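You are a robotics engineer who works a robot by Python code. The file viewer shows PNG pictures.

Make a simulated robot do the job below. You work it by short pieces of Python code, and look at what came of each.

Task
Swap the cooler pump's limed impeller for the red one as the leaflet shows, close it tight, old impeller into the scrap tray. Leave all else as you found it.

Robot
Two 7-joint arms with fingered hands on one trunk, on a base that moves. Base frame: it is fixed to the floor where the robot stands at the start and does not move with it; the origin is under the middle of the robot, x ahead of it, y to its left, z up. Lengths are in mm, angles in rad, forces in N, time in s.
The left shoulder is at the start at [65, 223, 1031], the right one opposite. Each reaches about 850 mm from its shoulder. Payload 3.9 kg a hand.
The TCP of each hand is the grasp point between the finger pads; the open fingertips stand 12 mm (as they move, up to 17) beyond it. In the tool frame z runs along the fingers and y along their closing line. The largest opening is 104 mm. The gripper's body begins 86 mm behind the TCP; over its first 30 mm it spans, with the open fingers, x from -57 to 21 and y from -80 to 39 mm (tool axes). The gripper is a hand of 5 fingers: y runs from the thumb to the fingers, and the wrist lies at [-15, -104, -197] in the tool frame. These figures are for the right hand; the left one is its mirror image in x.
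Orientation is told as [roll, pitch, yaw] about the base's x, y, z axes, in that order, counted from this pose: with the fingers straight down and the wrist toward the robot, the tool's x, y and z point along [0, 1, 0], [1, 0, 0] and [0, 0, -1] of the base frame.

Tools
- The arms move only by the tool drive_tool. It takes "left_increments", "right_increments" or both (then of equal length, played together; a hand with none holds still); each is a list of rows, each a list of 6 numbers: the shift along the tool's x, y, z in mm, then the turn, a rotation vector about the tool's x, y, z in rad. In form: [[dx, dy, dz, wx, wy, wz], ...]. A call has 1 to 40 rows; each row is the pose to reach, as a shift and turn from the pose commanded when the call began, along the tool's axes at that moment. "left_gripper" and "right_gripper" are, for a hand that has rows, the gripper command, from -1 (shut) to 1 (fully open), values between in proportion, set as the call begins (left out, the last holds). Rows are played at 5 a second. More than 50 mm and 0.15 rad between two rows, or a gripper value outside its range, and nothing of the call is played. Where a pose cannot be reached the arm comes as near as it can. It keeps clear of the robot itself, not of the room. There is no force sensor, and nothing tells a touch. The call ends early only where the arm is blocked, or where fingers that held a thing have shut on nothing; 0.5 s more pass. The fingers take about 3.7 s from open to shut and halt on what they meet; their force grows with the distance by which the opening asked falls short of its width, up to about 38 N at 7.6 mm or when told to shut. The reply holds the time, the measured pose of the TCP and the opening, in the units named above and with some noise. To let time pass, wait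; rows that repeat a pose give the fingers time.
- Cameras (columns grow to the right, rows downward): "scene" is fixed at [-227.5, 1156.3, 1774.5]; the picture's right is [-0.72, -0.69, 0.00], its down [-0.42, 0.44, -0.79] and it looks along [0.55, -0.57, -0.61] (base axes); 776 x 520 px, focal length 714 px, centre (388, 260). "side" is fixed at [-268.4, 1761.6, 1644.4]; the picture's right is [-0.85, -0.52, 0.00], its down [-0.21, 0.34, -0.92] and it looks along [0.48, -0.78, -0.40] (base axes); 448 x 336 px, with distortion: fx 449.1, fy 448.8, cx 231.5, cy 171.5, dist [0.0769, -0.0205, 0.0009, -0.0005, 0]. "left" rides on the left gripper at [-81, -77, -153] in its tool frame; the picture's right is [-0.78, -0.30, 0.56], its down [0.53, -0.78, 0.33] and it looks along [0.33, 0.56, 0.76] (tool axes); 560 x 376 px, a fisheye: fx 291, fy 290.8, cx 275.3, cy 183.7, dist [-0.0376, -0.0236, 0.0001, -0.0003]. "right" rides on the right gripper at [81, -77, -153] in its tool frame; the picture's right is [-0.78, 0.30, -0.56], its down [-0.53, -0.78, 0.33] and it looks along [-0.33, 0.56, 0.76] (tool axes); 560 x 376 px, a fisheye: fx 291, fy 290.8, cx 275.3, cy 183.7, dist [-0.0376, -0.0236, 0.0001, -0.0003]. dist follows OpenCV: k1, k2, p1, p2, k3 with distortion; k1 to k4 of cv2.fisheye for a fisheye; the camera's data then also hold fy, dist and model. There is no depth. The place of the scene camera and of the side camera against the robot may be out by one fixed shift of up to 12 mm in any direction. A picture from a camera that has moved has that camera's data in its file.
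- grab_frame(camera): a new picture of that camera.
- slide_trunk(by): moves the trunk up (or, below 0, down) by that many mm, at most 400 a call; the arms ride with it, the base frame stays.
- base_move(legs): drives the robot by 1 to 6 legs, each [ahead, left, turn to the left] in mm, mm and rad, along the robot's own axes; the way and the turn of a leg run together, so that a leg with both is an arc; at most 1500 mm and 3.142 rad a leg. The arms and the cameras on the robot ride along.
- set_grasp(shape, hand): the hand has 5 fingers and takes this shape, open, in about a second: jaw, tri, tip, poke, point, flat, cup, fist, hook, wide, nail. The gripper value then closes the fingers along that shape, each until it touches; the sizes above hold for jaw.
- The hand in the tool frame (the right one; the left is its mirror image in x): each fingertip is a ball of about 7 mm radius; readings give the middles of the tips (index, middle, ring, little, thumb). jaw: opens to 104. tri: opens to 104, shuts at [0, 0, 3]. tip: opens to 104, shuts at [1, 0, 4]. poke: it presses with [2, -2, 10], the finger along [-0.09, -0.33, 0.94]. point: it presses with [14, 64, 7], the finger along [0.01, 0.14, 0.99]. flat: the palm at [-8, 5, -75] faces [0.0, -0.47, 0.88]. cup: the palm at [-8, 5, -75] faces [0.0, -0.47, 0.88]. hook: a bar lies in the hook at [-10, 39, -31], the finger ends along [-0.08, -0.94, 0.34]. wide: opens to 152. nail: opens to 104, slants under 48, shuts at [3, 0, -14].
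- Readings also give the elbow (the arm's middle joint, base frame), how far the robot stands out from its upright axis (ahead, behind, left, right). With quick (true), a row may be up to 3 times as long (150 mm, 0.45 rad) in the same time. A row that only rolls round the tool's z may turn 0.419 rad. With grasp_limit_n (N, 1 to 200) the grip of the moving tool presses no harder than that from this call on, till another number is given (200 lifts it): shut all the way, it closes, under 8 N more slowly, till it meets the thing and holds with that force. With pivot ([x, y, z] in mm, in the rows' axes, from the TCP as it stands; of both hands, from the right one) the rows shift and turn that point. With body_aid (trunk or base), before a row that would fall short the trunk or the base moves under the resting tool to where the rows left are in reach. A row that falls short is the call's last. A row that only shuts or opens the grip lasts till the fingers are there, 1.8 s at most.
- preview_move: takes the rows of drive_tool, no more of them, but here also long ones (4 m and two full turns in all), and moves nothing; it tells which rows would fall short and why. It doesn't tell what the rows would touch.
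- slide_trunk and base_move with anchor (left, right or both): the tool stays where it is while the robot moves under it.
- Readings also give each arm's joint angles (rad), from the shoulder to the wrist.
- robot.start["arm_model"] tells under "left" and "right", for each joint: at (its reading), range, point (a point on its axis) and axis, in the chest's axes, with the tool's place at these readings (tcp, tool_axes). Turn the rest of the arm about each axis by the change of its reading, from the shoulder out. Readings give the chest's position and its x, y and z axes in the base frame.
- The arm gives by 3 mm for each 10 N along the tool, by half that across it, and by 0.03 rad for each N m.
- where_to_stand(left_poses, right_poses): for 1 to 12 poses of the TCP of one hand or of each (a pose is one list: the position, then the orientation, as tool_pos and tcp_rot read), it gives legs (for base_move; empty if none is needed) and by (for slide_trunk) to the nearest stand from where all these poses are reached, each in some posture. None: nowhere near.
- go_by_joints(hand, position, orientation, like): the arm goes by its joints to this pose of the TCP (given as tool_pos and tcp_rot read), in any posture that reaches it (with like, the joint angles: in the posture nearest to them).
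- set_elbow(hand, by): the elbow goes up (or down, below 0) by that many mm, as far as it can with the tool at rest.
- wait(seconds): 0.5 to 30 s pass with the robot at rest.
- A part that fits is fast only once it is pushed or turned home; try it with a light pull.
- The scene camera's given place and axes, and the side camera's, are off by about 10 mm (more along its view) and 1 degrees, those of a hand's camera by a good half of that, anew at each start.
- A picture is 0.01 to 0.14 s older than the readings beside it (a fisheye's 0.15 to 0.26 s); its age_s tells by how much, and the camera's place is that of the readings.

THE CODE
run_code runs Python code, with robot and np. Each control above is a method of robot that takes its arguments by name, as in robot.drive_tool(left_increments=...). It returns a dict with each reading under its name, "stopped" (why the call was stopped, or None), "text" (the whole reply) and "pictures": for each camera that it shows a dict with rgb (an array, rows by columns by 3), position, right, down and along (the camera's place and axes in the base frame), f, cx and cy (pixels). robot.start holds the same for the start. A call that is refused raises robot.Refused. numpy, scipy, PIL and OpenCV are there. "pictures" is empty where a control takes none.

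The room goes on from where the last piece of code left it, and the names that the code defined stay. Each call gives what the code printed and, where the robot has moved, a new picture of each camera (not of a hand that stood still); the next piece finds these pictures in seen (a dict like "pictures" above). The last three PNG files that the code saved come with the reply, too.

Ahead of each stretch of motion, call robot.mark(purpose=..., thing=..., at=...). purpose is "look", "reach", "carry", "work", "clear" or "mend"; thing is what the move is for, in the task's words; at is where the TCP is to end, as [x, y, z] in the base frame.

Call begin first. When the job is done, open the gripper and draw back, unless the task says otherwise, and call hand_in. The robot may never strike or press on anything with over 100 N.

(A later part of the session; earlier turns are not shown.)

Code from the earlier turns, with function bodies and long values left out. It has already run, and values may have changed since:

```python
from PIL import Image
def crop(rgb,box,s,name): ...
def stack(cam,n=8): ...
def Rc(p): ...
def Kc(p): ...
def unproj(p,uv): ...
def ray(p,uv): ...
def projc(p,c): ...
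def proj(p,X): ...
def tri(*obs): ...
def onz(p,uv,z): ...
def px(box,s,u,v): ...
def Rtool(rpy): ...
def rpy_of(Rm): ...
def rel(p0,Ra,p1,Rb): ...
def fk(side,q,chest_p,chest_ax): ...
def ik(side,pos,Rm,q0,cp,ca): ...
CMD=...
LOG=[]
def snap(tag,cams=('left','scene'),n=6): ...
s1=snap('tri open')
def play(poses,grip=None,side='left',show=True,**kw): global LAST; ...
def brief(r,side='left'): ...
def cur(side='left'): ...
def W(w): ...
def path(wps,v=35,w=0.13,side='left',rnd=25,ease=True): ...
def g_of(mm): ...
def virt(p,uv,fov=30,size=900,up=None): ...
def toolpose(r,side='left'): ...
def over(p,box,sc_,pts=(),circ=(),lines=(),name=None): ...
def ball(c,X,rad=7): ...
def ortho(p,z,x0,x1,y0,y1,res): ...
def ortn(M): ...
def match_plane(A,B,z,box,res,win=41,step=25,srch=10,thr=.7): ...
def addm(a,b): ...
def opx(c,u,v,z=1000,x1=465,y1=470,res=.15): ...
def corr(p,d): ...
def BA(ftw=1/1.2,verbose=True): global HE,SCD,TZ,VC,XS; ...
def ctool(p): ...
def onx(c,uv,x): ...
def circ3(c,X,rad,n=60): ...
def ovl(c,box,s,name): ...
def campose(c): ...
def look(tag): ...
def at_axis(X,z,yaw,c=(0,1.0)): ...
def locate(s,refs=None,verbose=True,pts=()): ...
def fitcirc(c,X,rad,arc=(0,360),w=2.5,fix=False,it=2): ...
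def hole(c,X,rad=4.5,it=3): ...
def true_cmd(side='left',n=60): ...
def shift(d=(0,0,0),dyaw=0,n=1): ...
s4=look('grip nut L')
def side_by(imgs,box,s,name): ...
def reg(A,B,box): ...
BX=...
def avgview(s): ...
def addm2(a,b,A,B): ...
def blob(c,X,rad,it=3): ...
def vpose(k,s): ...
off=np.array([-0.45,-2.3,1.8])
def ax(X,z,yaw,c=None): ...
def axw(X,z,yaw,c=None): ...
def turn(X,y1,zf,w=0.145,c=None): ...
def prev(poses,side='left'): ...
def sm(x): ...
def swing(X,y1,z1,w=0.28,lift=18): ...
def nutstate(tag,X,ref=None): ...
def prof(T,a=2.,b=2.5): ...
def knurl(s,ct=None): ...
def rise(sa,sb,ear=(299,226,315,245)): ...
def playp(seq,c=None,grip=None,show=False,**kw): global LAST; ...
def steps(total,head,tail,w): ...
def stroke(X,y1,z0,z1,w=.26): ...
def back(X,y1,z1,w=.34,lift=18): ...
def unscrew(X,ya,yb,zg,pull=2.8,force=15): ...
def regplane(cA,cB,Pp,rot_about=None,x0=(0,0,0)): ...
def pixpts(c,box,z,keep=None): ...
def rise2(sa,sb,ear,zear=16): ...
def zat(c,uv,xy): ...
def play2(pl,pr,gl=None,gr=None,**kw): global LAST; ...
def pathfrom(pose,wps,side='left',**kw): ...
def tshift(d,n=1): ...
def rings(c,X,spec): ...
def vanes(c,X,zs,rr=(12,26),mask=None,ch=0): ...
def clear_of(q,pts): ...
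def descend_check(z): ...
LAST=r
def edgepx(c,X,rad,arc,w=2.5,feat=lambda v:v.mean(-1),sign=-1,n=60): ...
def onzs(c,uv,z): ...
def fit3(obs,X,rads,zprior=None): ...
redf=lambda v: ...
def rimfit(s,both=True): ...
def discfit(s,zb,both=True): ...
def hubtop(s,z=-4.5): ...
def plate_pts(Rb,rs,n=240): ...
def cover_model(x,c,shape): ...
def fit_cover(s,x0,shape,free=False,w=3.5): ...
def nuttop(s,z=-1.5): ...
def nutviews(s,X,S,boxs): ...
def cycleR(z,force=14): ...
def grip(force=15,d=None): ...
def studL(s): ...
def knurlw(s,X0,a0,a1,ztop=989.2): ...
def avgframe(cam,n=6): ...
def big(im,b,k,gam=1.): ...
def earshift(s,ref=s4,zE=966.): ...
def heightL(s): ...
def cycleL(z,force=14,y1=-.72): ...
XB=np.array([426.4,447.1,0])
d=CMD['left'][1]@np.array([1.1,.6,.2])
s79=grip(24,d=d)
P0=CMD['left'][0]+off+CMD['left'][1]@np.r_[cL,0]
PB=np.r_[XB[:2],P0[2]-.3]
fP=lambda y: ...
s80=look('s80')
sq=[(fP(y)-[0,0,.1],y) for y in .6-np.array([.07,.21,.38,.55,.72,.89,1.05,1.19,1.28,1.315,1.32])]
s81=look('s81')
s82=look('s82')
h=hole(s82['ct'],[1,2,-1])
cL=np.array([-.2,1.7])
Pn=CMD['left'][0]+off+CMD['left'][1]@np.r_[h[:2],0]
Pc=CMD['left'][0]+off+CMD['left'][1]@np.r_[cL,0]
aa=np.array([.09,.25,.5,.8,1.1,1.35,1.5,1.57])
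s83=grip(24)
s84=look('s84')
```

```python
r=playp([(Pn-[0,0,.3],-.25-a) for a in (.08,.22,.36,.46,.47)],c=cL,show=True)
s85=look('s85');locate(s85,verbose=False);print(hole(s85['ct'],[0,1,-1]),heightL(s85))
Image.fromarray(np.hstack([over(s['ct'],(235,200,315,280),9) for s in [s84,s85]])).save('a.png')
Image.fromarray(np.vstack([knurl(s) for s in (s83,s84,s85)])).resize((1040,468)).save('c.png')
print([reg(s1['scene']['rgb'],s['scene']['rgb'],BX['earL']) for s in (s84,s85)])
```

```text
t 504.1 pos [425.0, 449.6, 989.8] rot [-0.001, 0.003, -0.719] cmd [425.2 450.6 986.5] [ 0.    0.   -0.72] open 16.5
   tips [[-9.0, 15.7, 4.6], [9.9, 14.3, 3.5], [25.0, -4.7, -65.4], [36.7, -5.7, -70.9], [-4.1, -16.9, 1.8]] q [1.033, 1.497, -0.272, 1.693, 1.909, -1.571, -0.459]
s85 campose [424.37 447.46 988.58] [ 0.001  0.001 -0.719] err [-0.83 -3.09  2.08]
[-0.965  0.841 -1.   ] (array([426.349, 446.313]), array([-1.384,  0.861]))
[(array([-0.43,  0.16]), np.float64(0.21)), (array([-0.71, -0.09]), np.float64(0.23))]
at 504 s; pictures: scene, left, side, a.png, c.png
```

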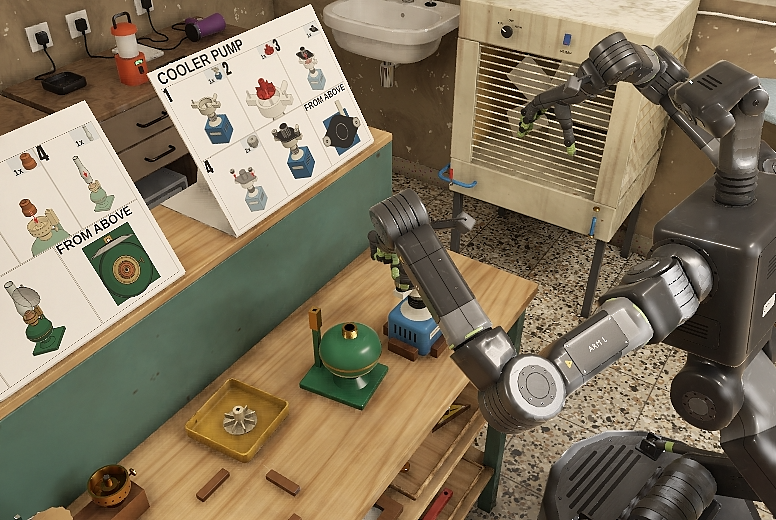

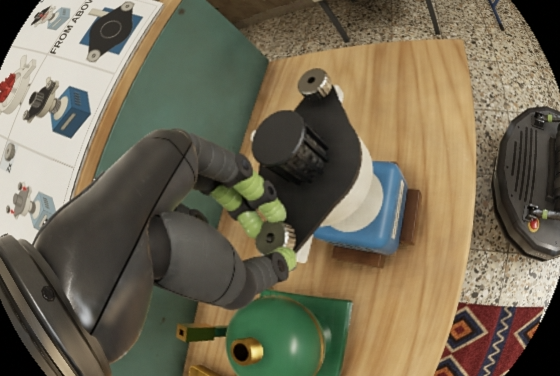

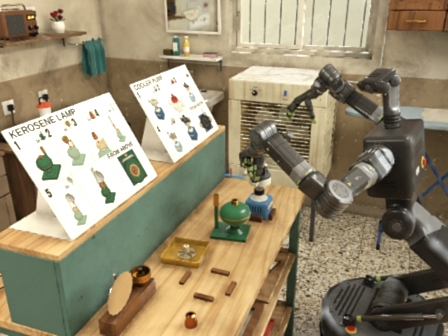

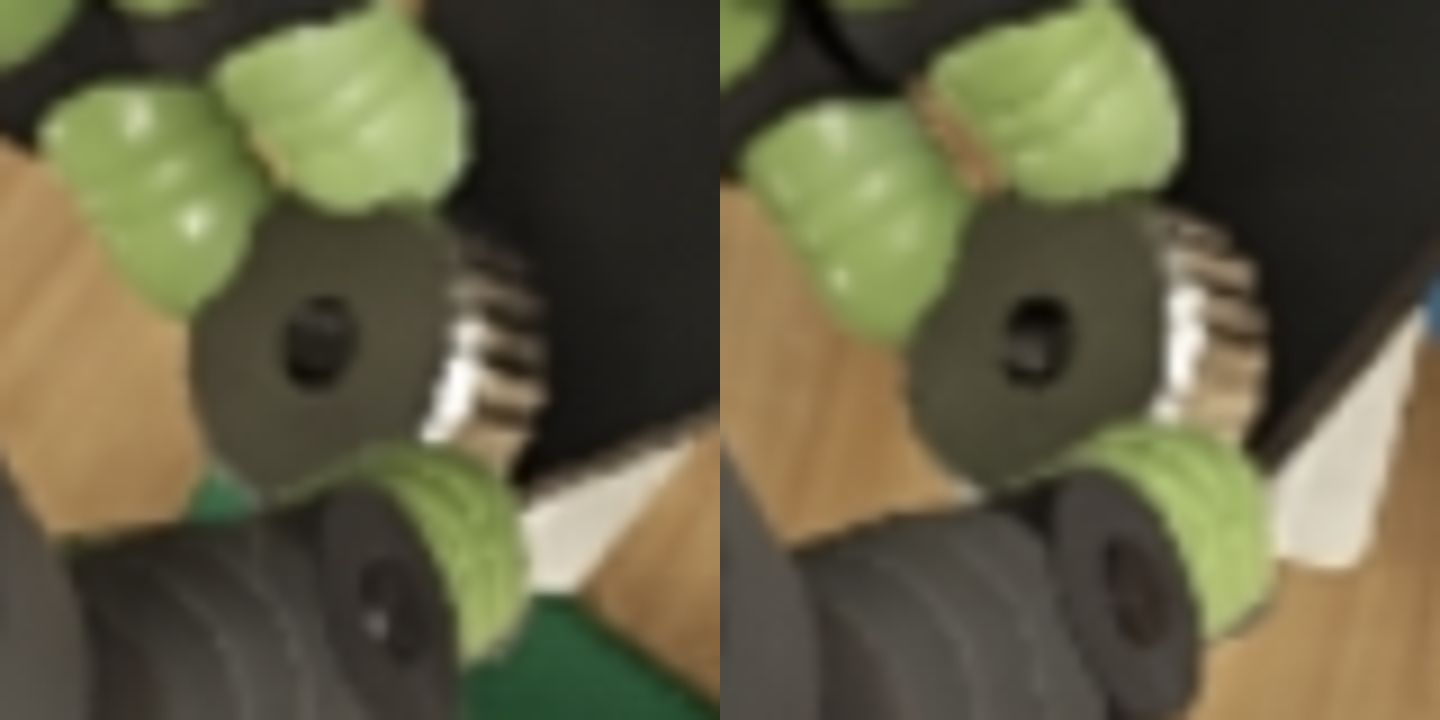

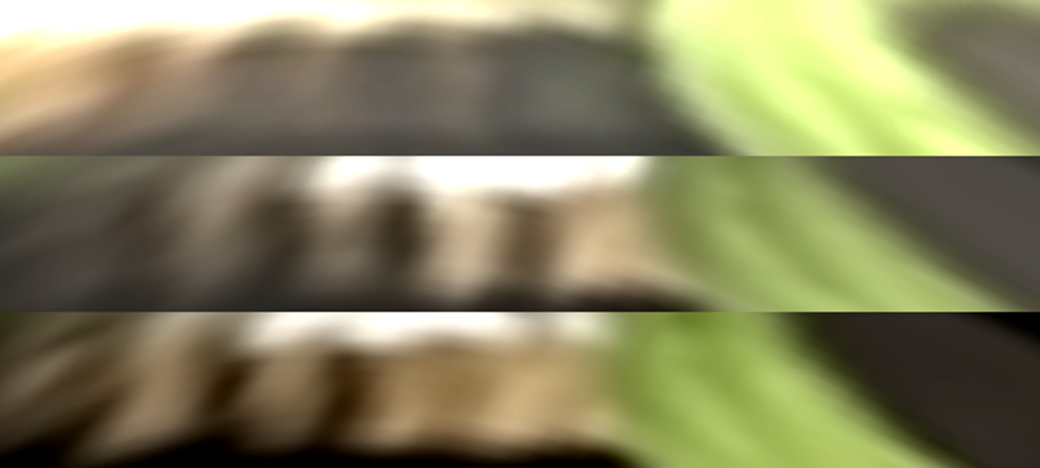

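```python
play(shift([0,0,.3]),grip=g_of(35),show=False);assert LAST['left_opening']>30
s86=look('s86');locate(s86,verbose=False);h=hole(s86['ct'],[0,1,-.7]);print(h,heightL(s86));H0=avgframe('left')
Pn=CMD['left'][0]+off+CMD['left'][1]@np.r_[cL,0]
playp([(Pn,-.72+a) for a in (.1,.3,.52,.68,.73)],c=cL)
s87=grip(24);nuttop(s87,-1)
r=playp([(Pn,.01-a) for a in (.06,.18,.32,.46,.59,.69,.725,.73)],c=cL,show=True)
s88=look('s88');print(hole(s88['ct'],[0,1,-1]))
play(shift(),grip=g_of(35),show=True)
s89=look('s89');locate(s89,verbose=False);print(hole(s89['ct'],[0,1,-.7]),heightL(s89));H1=avgframe('left')
Image.fromarray(np.hstack([big(H0,(235,200,315,280),7,.8),over(s88['ct'],(235,200,315,280),7),big(H1,(235,200,315,280),7,.8)])).save('a.png')
Image.fromarray(np.vstack([knurl(s) for s in (s85,s86,s88,s89)])).resize((1040,624)).save('c.png')
```

```text
s86 campose [423.16 446.81 988.67] [-0.     0.001 -0.722] err [-2.04 -3.75  1.87]
[ 0.008  1.637 -0.7  ] (array([426.678, 446.911]), array([-1.447,  0.487]))
grip campose [424.39 449.05 989.18] [-0.001  0.001  0.007] err [-0.26 -0.42  2.38]
  pv [424.112 448.723 988.294] open 14.3 nut in tool [-0.977  0.45  -1.   ] [[-9.7, 15.4, 4.7], [8.8, 12.5, 3.2]] [0.1, -15.5, 2.2]
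nut in tool [-0.977  0.45  -1.   ] world [424.571 447.749 989.294] tri (array([424.305, 447.532, 989.594]), [0.1, 0.1])
t 510.8 pos [424.5, 449.7, 988.0] rot [0.004, -0.002, -0.713] cmd [425.2 450.6 986.8] [ 0.    0.   -0.72] open 13.3
   tips [[-10.4, 15.9, 3.7], [9.7, 9.9, 3.9], [24.8, -4.2, -65.7], [37.2, -5.3, -70.5], [-4.7, -15.4, 1.3]] q [1.004, 1.504, -0.246, 1.698, 1.909, -1.559, -0.454]
s88 campose [424.51 447.51 989.27] [ 0.003 -0.001 -0.712] err [-0.69 -3.04  2.47]
[-3.702  0.81  -1.   ]
t 512.3 pos [423.9, 449.6, 990.2] rot [-0.001, 0.002, -0.719] cmd [425.2 450.6 986.8] [ 0.    0.   -0.72] open 37.2
   tips [[-9.6, 24.7, 3.8], [9.7, 25.0, 3.0], [25.0, -6.6, -57.7], [37.2, -7.5, -64.3], [-1.0, -25.6, 3.5]] q [1.012, 1.492, -0.246, 1.693, 1.902, -1.576, -0.456]
s89 campose [425.61 447.39 989.13] [ 0.001 -0.002 -0.717] err [ 0.41 -3.17  2.33]
[-2.059  0.935 -0.7  ] (array([426.855, 446.801]), array([-2.725, -0.566]))
at 512 s; pictures: scene, left, side, a.png, c.png
```

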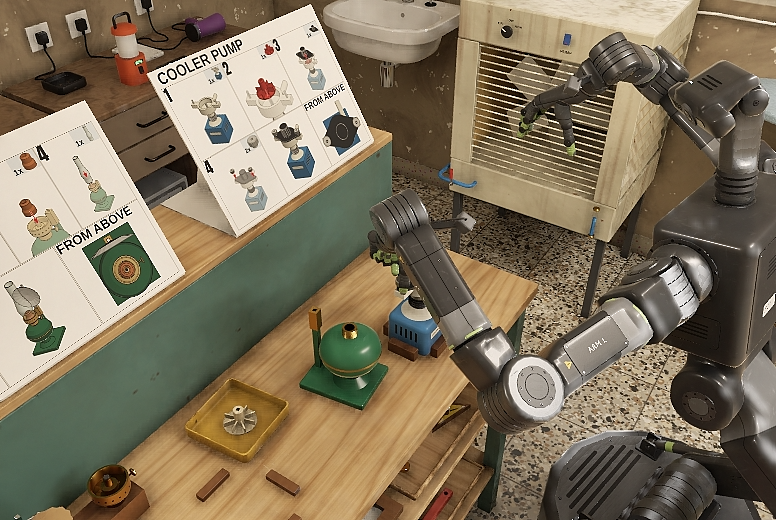

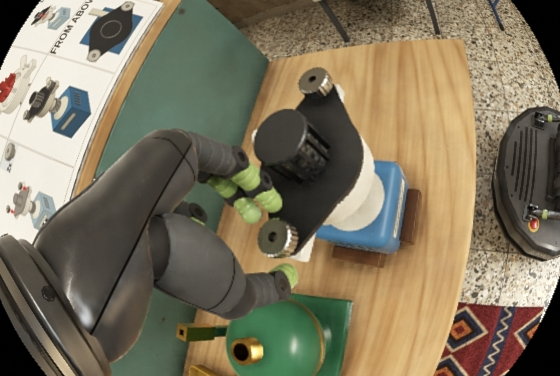

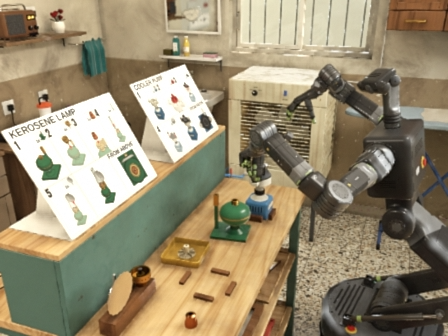

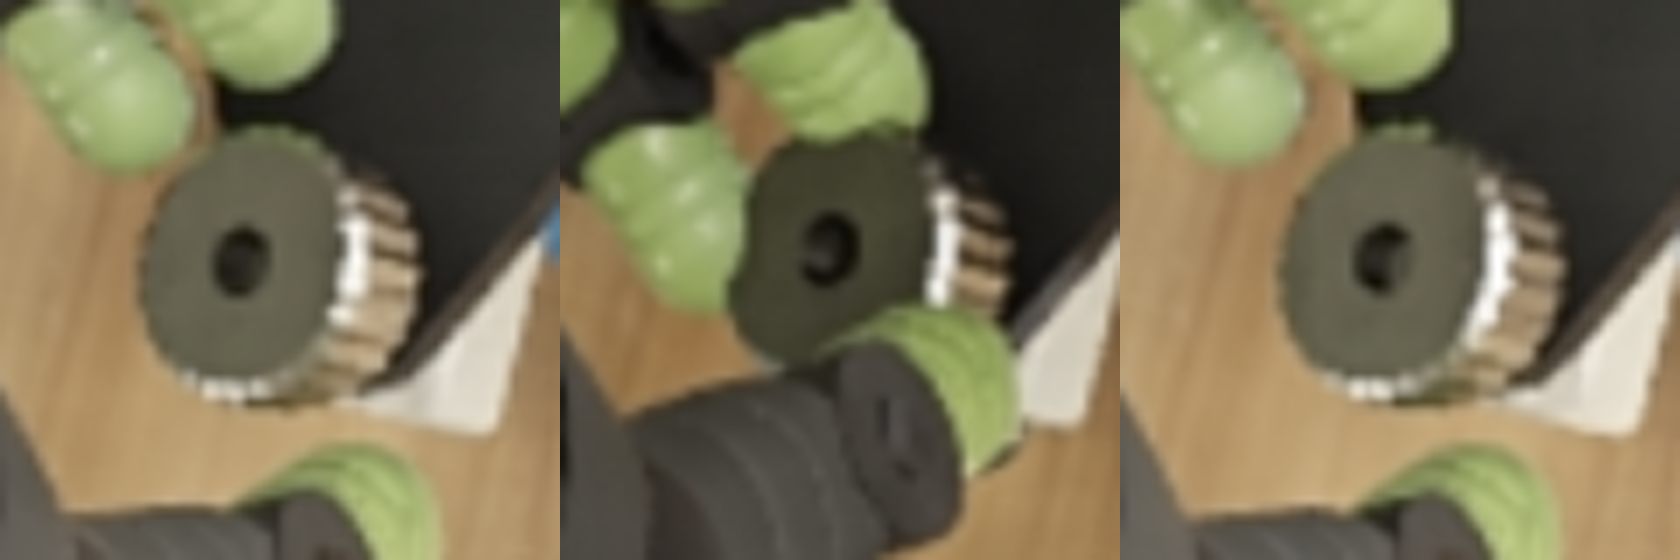

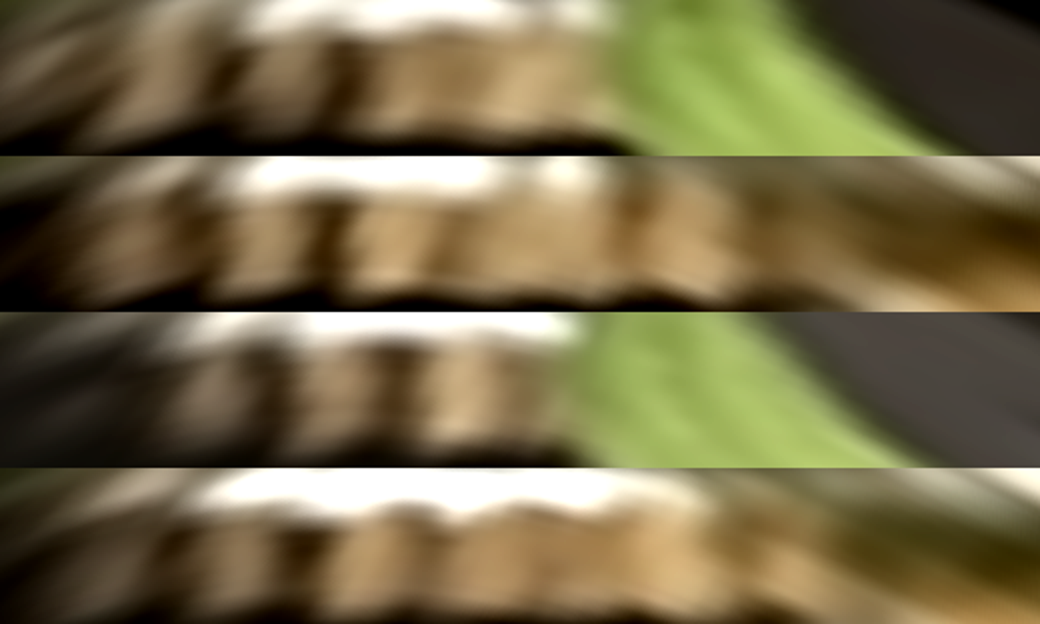

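```python
h=hole(s89['ct'],[0,1,-.7]);H0=H1
Pc=CMD['left'][0]+off+CMD['left'][1]@np.r_[cL,0]
Pn=Pc+.75*(CMD['left'][1]@np.r_[h[:2]-cL,0]);print(Pc,Pn)
playp([(Pc+(Pn-Pc)*a/.82,-.72+a) for a in (.1,.32,.57,.76,.82)],c=cL)
s90=grip(24);nuttop(s90,-1)
r=playp([(Pn,.10-a) for a in (.06,.19,.35,.51,.66,.77,.815,.82)],c=cL,show=True)
s91=look('s91');print(hole(s91['ct'],[0,1,-1]))
play(shift(),grip=g_of(35),show=True)
s92=look('s92');locate(s92,verbose=False);print(hole(s92['ct'],[0,1,-.7]),heightL(s92));H1=avgframe('left')
Image.fromarray(np.hstack([big(H0,(235,200,315,280),7,.8),over(s91['ct'],(235,200,315,280),7),big(H1,(235,200,315,280),7,.8)])).save('a.png')
Image.fromarray(np.vstack([knurl(s) for s in (s86,s89,s91,s92)])).resize((1040,624)).save('c.png')
for s in (s86,s89,s92):
    a=hole(s['cv'],[444.5,328.,989.15]);b=hole(s['cv'],[425,447.3,989.15]);print(a,b,np.degrees(np.arctan2(*(b-a)[1::-1])),np.linalg.norm(b-a))
```

```text
[425.897 446.984 988.6  ] [424.546 446.314 988.6  ]
grip campose [423.08 448.05 988.75] [-0.001 -0.     0.097] err [-0.2  -0.59  1.95]
  pv [423.052 446.607 988.976] open 18.5 nut in tool [-1.129  0.473 -1.   ] [[-8.9, 15.0, 3.6], [9.6, 16.5, 2.8]] [-1.1, -16.5, 1.5]
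nut in tool [-1.129  0.473 -1.   ] world [423.633 445.53  989.978] tri (array([424.219, 446.198, 988.963]), [0.1, 0.1])
t 517.6 pos [423.5, 449.9, 989.2] rot [0.001, -0.002, -0.717] cmd [423.8 449.9 986.8] [ 0.    0.   -0.72] open 15.4
   tips [[-10.0, 17.9, 5.3], [9.7, 9.4, 1.8], [25.3, -4.5, -65.5], [37.1, -5.4, -69.9], [-6.2, -15.7, 2.3]] q [0.995, 1.501, -0.229, 1.698, 1.908, -1.569, -0.456]
s91 campose [424.8  448.98 989.15] [ 0.002 -0.004 -0.715] err [ 0.95 -0.9   2.35]
[-4.556  2.611 -1.   ]
t 519.1 pos [422.3, 449.2, 988.5] rot [-0.001, 0.002, -0.722] cmd [423.8 449.9 986.8] [ 0.    0.   -0.72] open 34.3
   tips [[-9.8, 25.2, 4.0], [8.7, 24.2, 4.3], [24.6, -7.2, -57.0], [37.5, -5.8, -64.5], [-1.0, -24.5, 2.5]] q [0.984, 1.506, -0.229, 1.7, 1.916, -1.566, -0.461]
s92 campose [422.07 447.7  988.3 ] [ 0.001 -0.001 -0.721] err [-1.77 -2.19  1.5 ]
[-0.523  2.35  -0.7  ] (array([426.598, 446.609]), array([-2.7  , -0.672]))
[445.412 329.223 989.15 ] [425.267 447.402 989.15 ] 99.67338156820874 119.88362652405941
[444.929 327.963 989.15 ] [424.167 446.239 989.15 ] 99.95607839777966 120.08405378786597
[445.298 327.913 989.15 ] [423.936 445.941 989.15 ] 100.25895697390632 119.94641137222443
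at 519 s; pictures: scene, side, a.png, c.png
```

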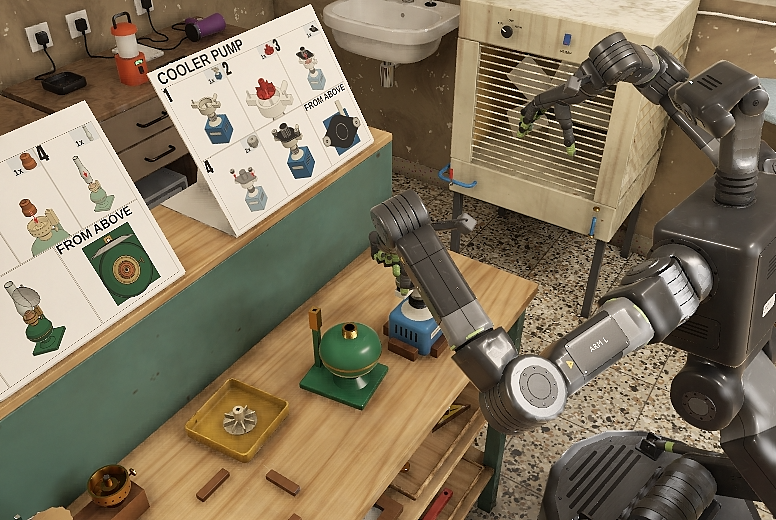

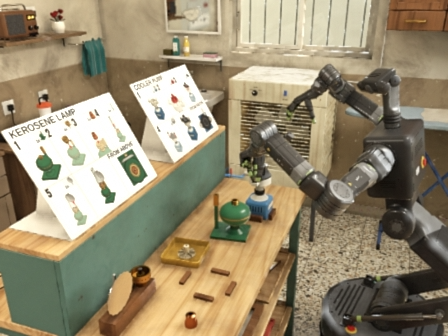

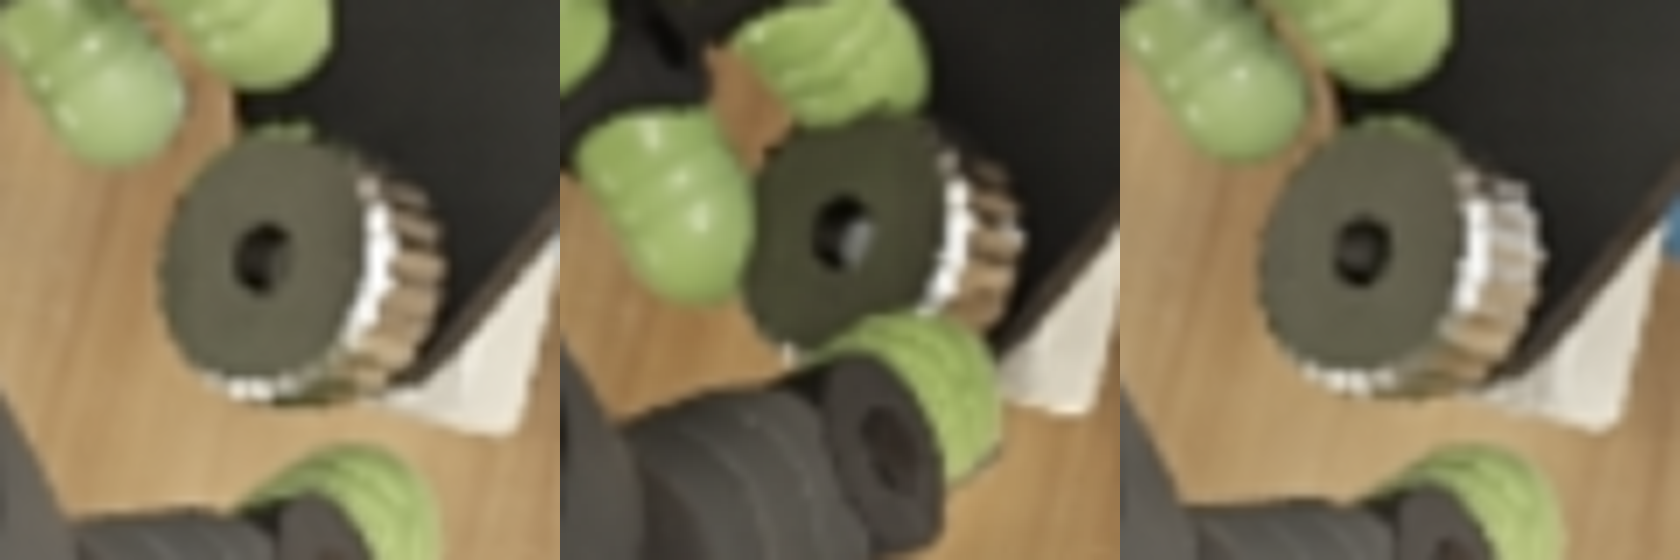

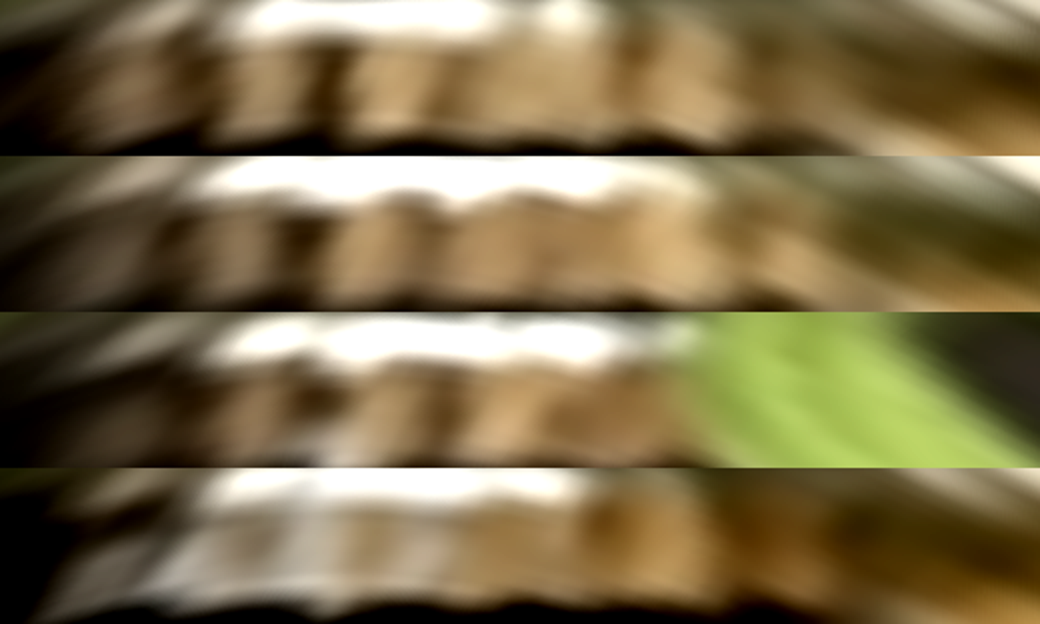

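```python
c0=cur()
robot.mark(purpose="clear",thing="closed cooler pump",at=[330.,520.,1110.])
wp=[[c0[0]-1,c0[1]+2,1050,-.68],[330,520,1110,-.1]]
ps=path(wp,v=30,w=.1,rnd=25)
for p,Rm in ps: print(p.round(1),rpy_of(Rm)[2].round(2))
pr_=prev(ps);txt=pr_['text'] if isinstance(pr_,dict) else pr_;print(txt)
assert 'every row' in txt
r=play(ps,grip=1)
import time;time.sleep(1.5)
s93=look('s93')
A1=avgframe('scene')
Image.fromarray(np.hstack([big(s1['scene']['rgb'],(365,230,475,390),7),big(A1,(365,230,475,390),7)])).save('a.png')
Image.fromarray(np.vstack([s1['scene']['rgb'],s93['scene']['rgb']])).save('b.png')
Image.fromarray(big(A1,(140,0,385,245),5)).save('c.png')
```

```text
[423.7 450.2 997.9] -0.71
[ 423.3  450.9 1020.1] -0.7
[ 418.4  455.  1046.8] -0.66
[ 404.2  465.6 1062.1] -0.56
[ 389.3  476.5 1071.7] -0.47
[ 374.5  487.4 1081.2] -0.38
[ 359.7  498.2 1090.8] -0.29
[ 344.8  509.1 1100.4] -0.19
[ 334.9  516.4 1106.8] -0.13
[ 330.  520. 1110.] -0.1
every row is in reach
t 521.5 pos [330.6, 520.0, 1112.8] rot [-0.005, -0.002, -0.103] cmd [ 330.  520. 1110.] [ 0.   0.  -0.1] open 103.0
   tips [[-7.9, 53.6, 4.0], [9.0, 59.1, 3.4], [24.4, -6.6, -54.4], [36.3, -8.2, -61.5], [-0.3, -59.9, 0.9]] q [1.515, 1.553, -0.244, 1.656, 1.665, -1.99, 0.047]
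s93 campose [ 329.71  517.81 1112.74] [-0.004 -0.005 -0.102] err [-0.29 -2.19  2.74]
at 522 s; pictures: scene, left, side, a.png, b.png, c.png
```

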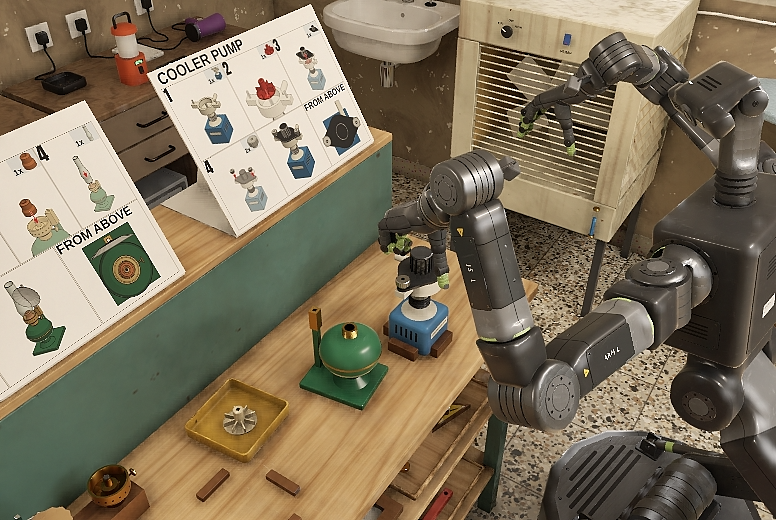

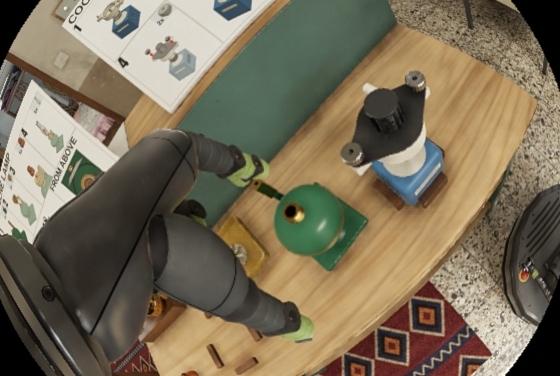

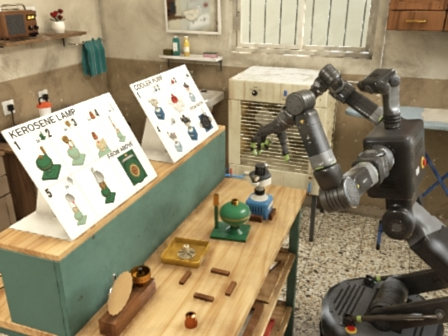

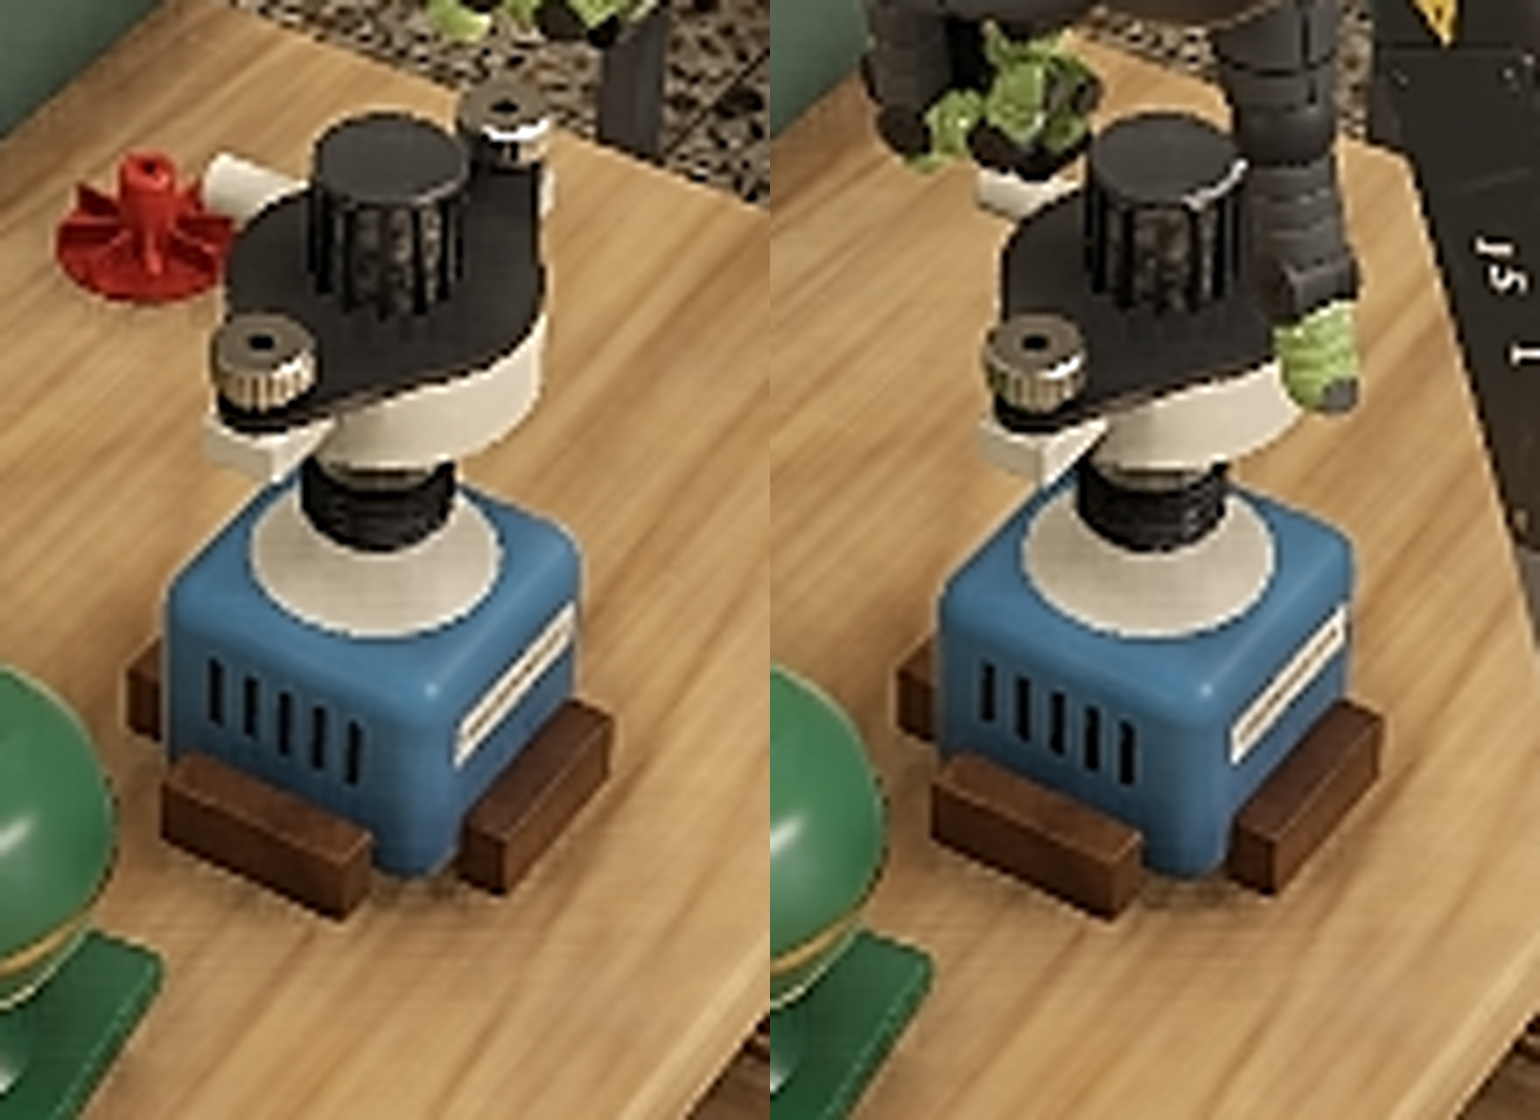

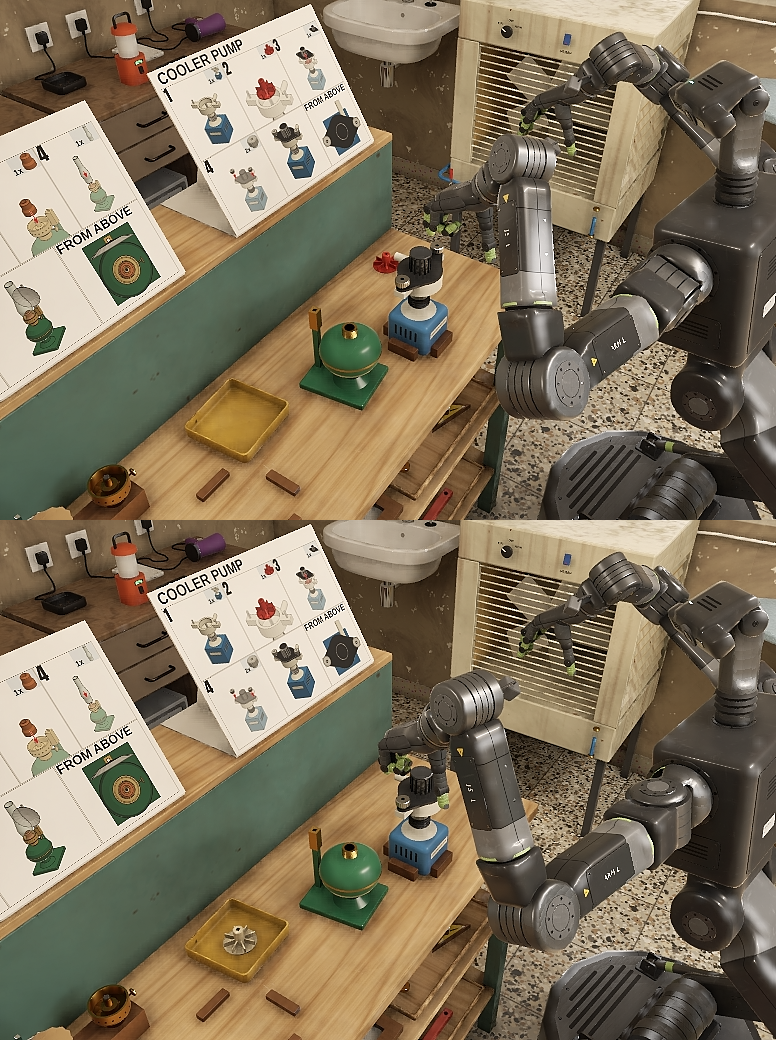

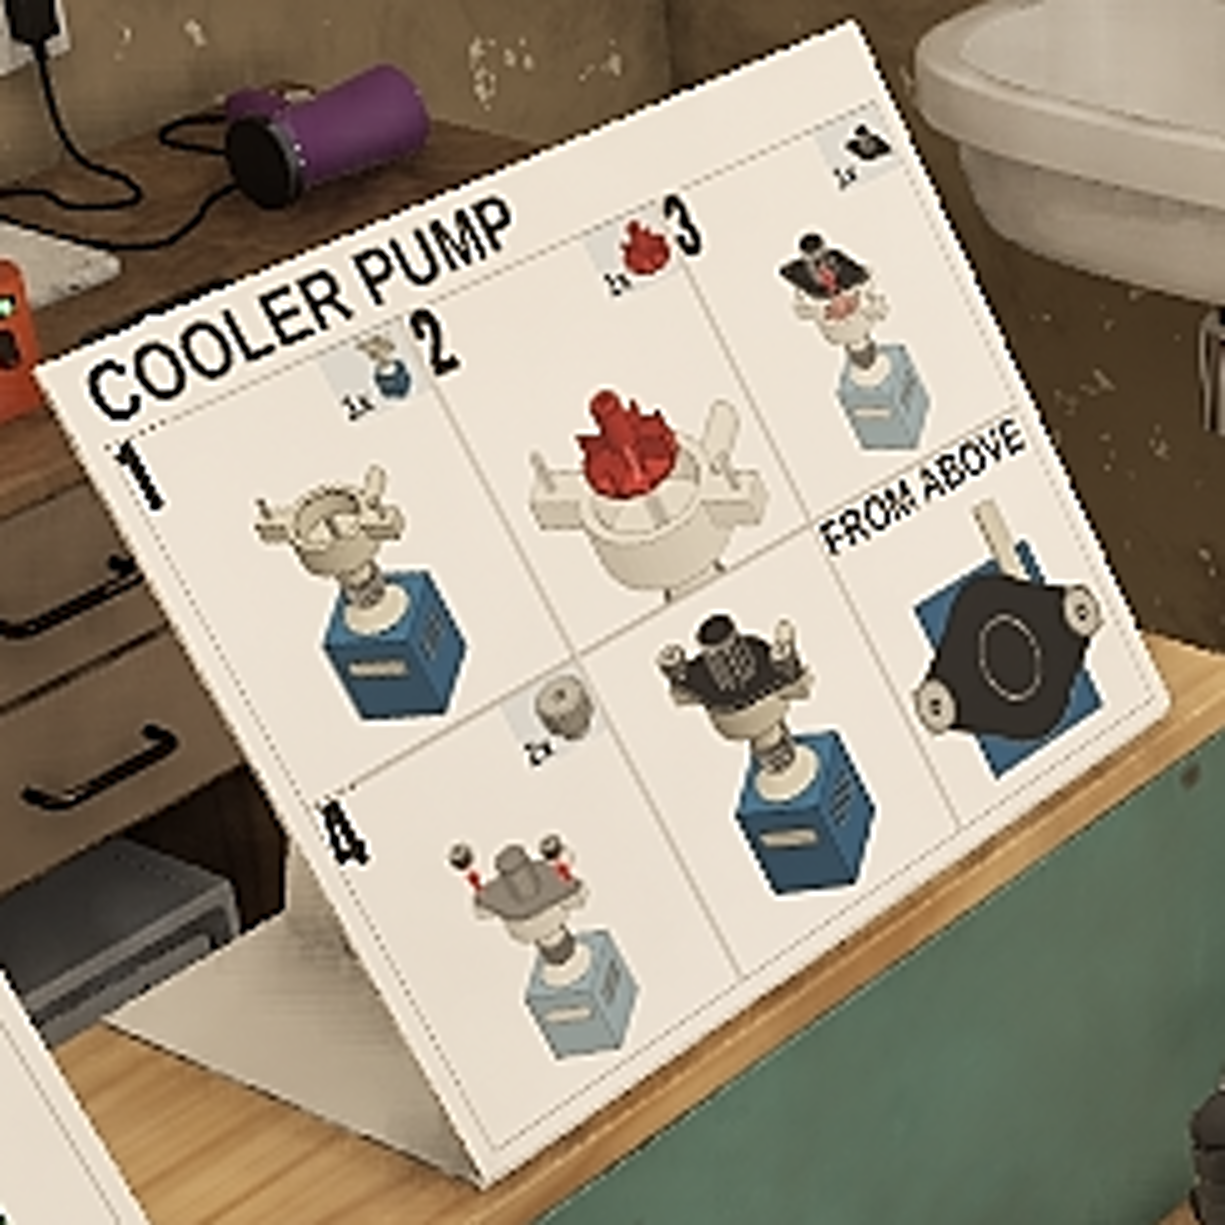

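```python
for k,s in enumerate(LOG):
    if isinstance(s,dict) and 'cmd' in s and 'r' in s and 203<s['r']['t']<296:
        print(k,s.get('tag'),s['r']['t'],s['cmd'][[0,1,2,5]].round(2),'pv',s['pv'].round(1) if 'pv' in s else None,'read z',s['r']['left_tool_pos'][2],round(s['p'][2],1),'open',s['r']['left_opening'])
for nm,b in dict(lamp=(300,305,390,410),tray=(186,420,215,470),blocks=(195,465,300,503),leaflet=(170,30,340,200)).items(): print(nm,reg(s1['scene']['rgb'],s93['scene']['rgb'],b))
```

```text
49 nut R parked 205.8 [318.32 635.39 812.8    0.3 ] pv None read z 816.0 814.8 open 17.9
50 nut R released 208.1 [318.32 635.39 812.8    0.3 ] pv None read z 814.3 813.4 open 38.2
51 at cover 212.2 [434.29 390.88 999.2   -0.8 ] pv [ 434.4  388.8 1000.3] read z 1001.8 999.8 open 54.0
52 cover gripped 214.6 [433.09 391.11 999.2   -0.8 ] pv [433.4 388.4 999.6] read z 1001.2 999.6 open 31.8
53 cover up 7 215.9 [ 433.09  391.11 1006.2    -0.8 ] pv [ 433.2  388.7 1006. ] read z 1006.9 1007.2 open 29.9
54 cover up 217.6 [ 433.09  391.11 1048.2    -0.8 ] pv [ 432.7  388.9 1047.7] read z 1049.9 1049.5 open 29.9
55 cover down 221.3 [467.85 209.1  830.6    0.  ] pv [465.6 206.6 833.6] read z 834.2 832.8 open 29.9
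56 cover released 223.0 [467.85 209.1  830.6    0.  ] pv [465.7 206.8 832.3] read z 832.6 833.3 open 51.6
57 at old imp 226.8 [434.91 389.1  975.5    0.3 ] pv [435.  386.9 977.1] read z 976.2 976.4 open 34.9
58 old gripped 229.0 [433.1  388.54 975.     0.3 ] pv [433.5 386.2 975.8] read z 975.9 975.8 open 8.4
59 old up 6 230.7 [433.1  388.54 981.05   0.3 ] pv [433.5 386.1 981.7] read z 982.0 981.6 open 8.5
60 old out 232.8 [ 433.1   388.54 1042.05    0.3 ] pv [ 433.3  386.5 1042.6] read z 1043.5 1042.6 open 9.2
61 old in tray 237.3 [508.86 757.92 831.1    0.55] pv None read z 833.0 834.3 open 7.9
62 above red 245.8 [635.66 263.55 963.2    0.18] pv [634.  258.5 963.6] read z 965.4 964.3 open 34.5
63 at red 249.0 [640.7  266.09 828.4    0.18] pv [639.  263.1 828.8] read z 829.6 829.9 open 34.5
64 red gripped 251.4 [640.19 264.38 829.1    0.18] pv None read z 830.8 830.6 open 7.8
65 red above shaft 255.6 [434.02 388.22 997.7    0.3 ] pv [434.1 386.1 998.4] read z 997.6 997.6 open 7.3
66 red entering 257.1 [435.42 387.62 990.65   0.28] pv [435.7 385.3 992.6] read z 992.5 991.0 open 7.3
67 red sliding 258.2 [435.22 387.62 985.1    0.28] pv [435.  385.5 986.4] read z 986.7 987.1 open 7.3
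68 red pressed 260.1 [435.22 387.62 970.78   0.28] pv [435.3 385.3 974.8] read z 975.4 974.5 open 6.5
69 red light pull 261.4 [435.22 387.62 975.4    0.28] pv [435.2 385.1 975.8] read z 976.6 975.9 open 5.4
70 red light pull 2 262.4 [435.22 387.62 976.42   0.28] pv [434.5 384.8 976.8] read z 978.1 976.9 open 6.8
71 red free 263.8 [434.82 388.22 975.42   0.34] pv [435. 386. 976.] read z 976.4 976.1 open 19.1
72 red regripped 265.1 [434.82 388.22 975.42   0.34] pv [435.  385.7 975.9] read z 976.5 976.2 open 6.9
73 red clear 266.4 [434.64 388.24 996.97   0.26] pv [434.7 386.3 997.3] read z 998.1 999.3 open 7.4
74 red entering 2 268.1 [434.84 388.44 987.92   0.27] pv [434.  385.7 988.8] read z 989.6 988.3 open 7.4
75 red pressed 2 269.7 [434.84 388.44 969.19   0.27] pv [434.4 385.6 974.8] read z 974.3 973.6 open 8.0
76 red released 271.2 [434.84 388.44 974.49   0.27] pv [434.9 386.  975.7] read z 976.4 974.9 open 28.2
77 at cover 2 274.8 [467.85 209.1  831.2    0.  ] pv [464.9 206.2 832.3] read z 833.2 832.2 open 50.1
78 cover gripped 2 277.2 [468.25 209.8  831.5    0.  ] pv None read z 833.3 832.3 open 32.2
79 cover hover 281.3 [ 433.09  391.11 1022.65   -0.8 ] pv [ 432.7  389.4 1023.6] read z 1025.0 1023.6 open 31.5
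80 cover hover 2 282.2 [ 435.19  390.81 1017.4    -0.81] pv [ 434.9  388.6 1018.9] read z 1018.8 1018.6 open 31.5
81 cover entering 283.5 [ 435.69  391.26 1010.35   -0.81] pv [ 435.   388.9 1011.6] read z 1010.8 1011.3 open 31.4
82 cover seated 285.2 [435.69 391.26 994.3   -0.79] pv [435.2 389.  997.4] read z 998.5 997.1 open 31.5
83 cover released 2 286.7 [435.69 391.26 997.8   -0.79] pv [434.9 389.9 997.8] read z 998.6 997.4 open 50.1
84 at parked R 290.5 [320.1  637.09 814.9    0.3 ] pv None read z 816.1 816.9 open 39.1
85 nut R gripped 292.7 [318.2  634.41 814.9    0.3 ] pv None read z 815.4 815.3 open 16.5
lamp (array([ 0., -0.]), np.float64(0.1))
tray (array([-0.01, -0.01]), np.float64(0.08))
blocks (array([ 0.02, -0.02]), np.float64(0.03))
leaflet (array([0., 0.]), np.float64(0.03))
at 522 s; pictures: none, as the robot has not moved
```

Request:
hand_in()

```text
Handed in.
```

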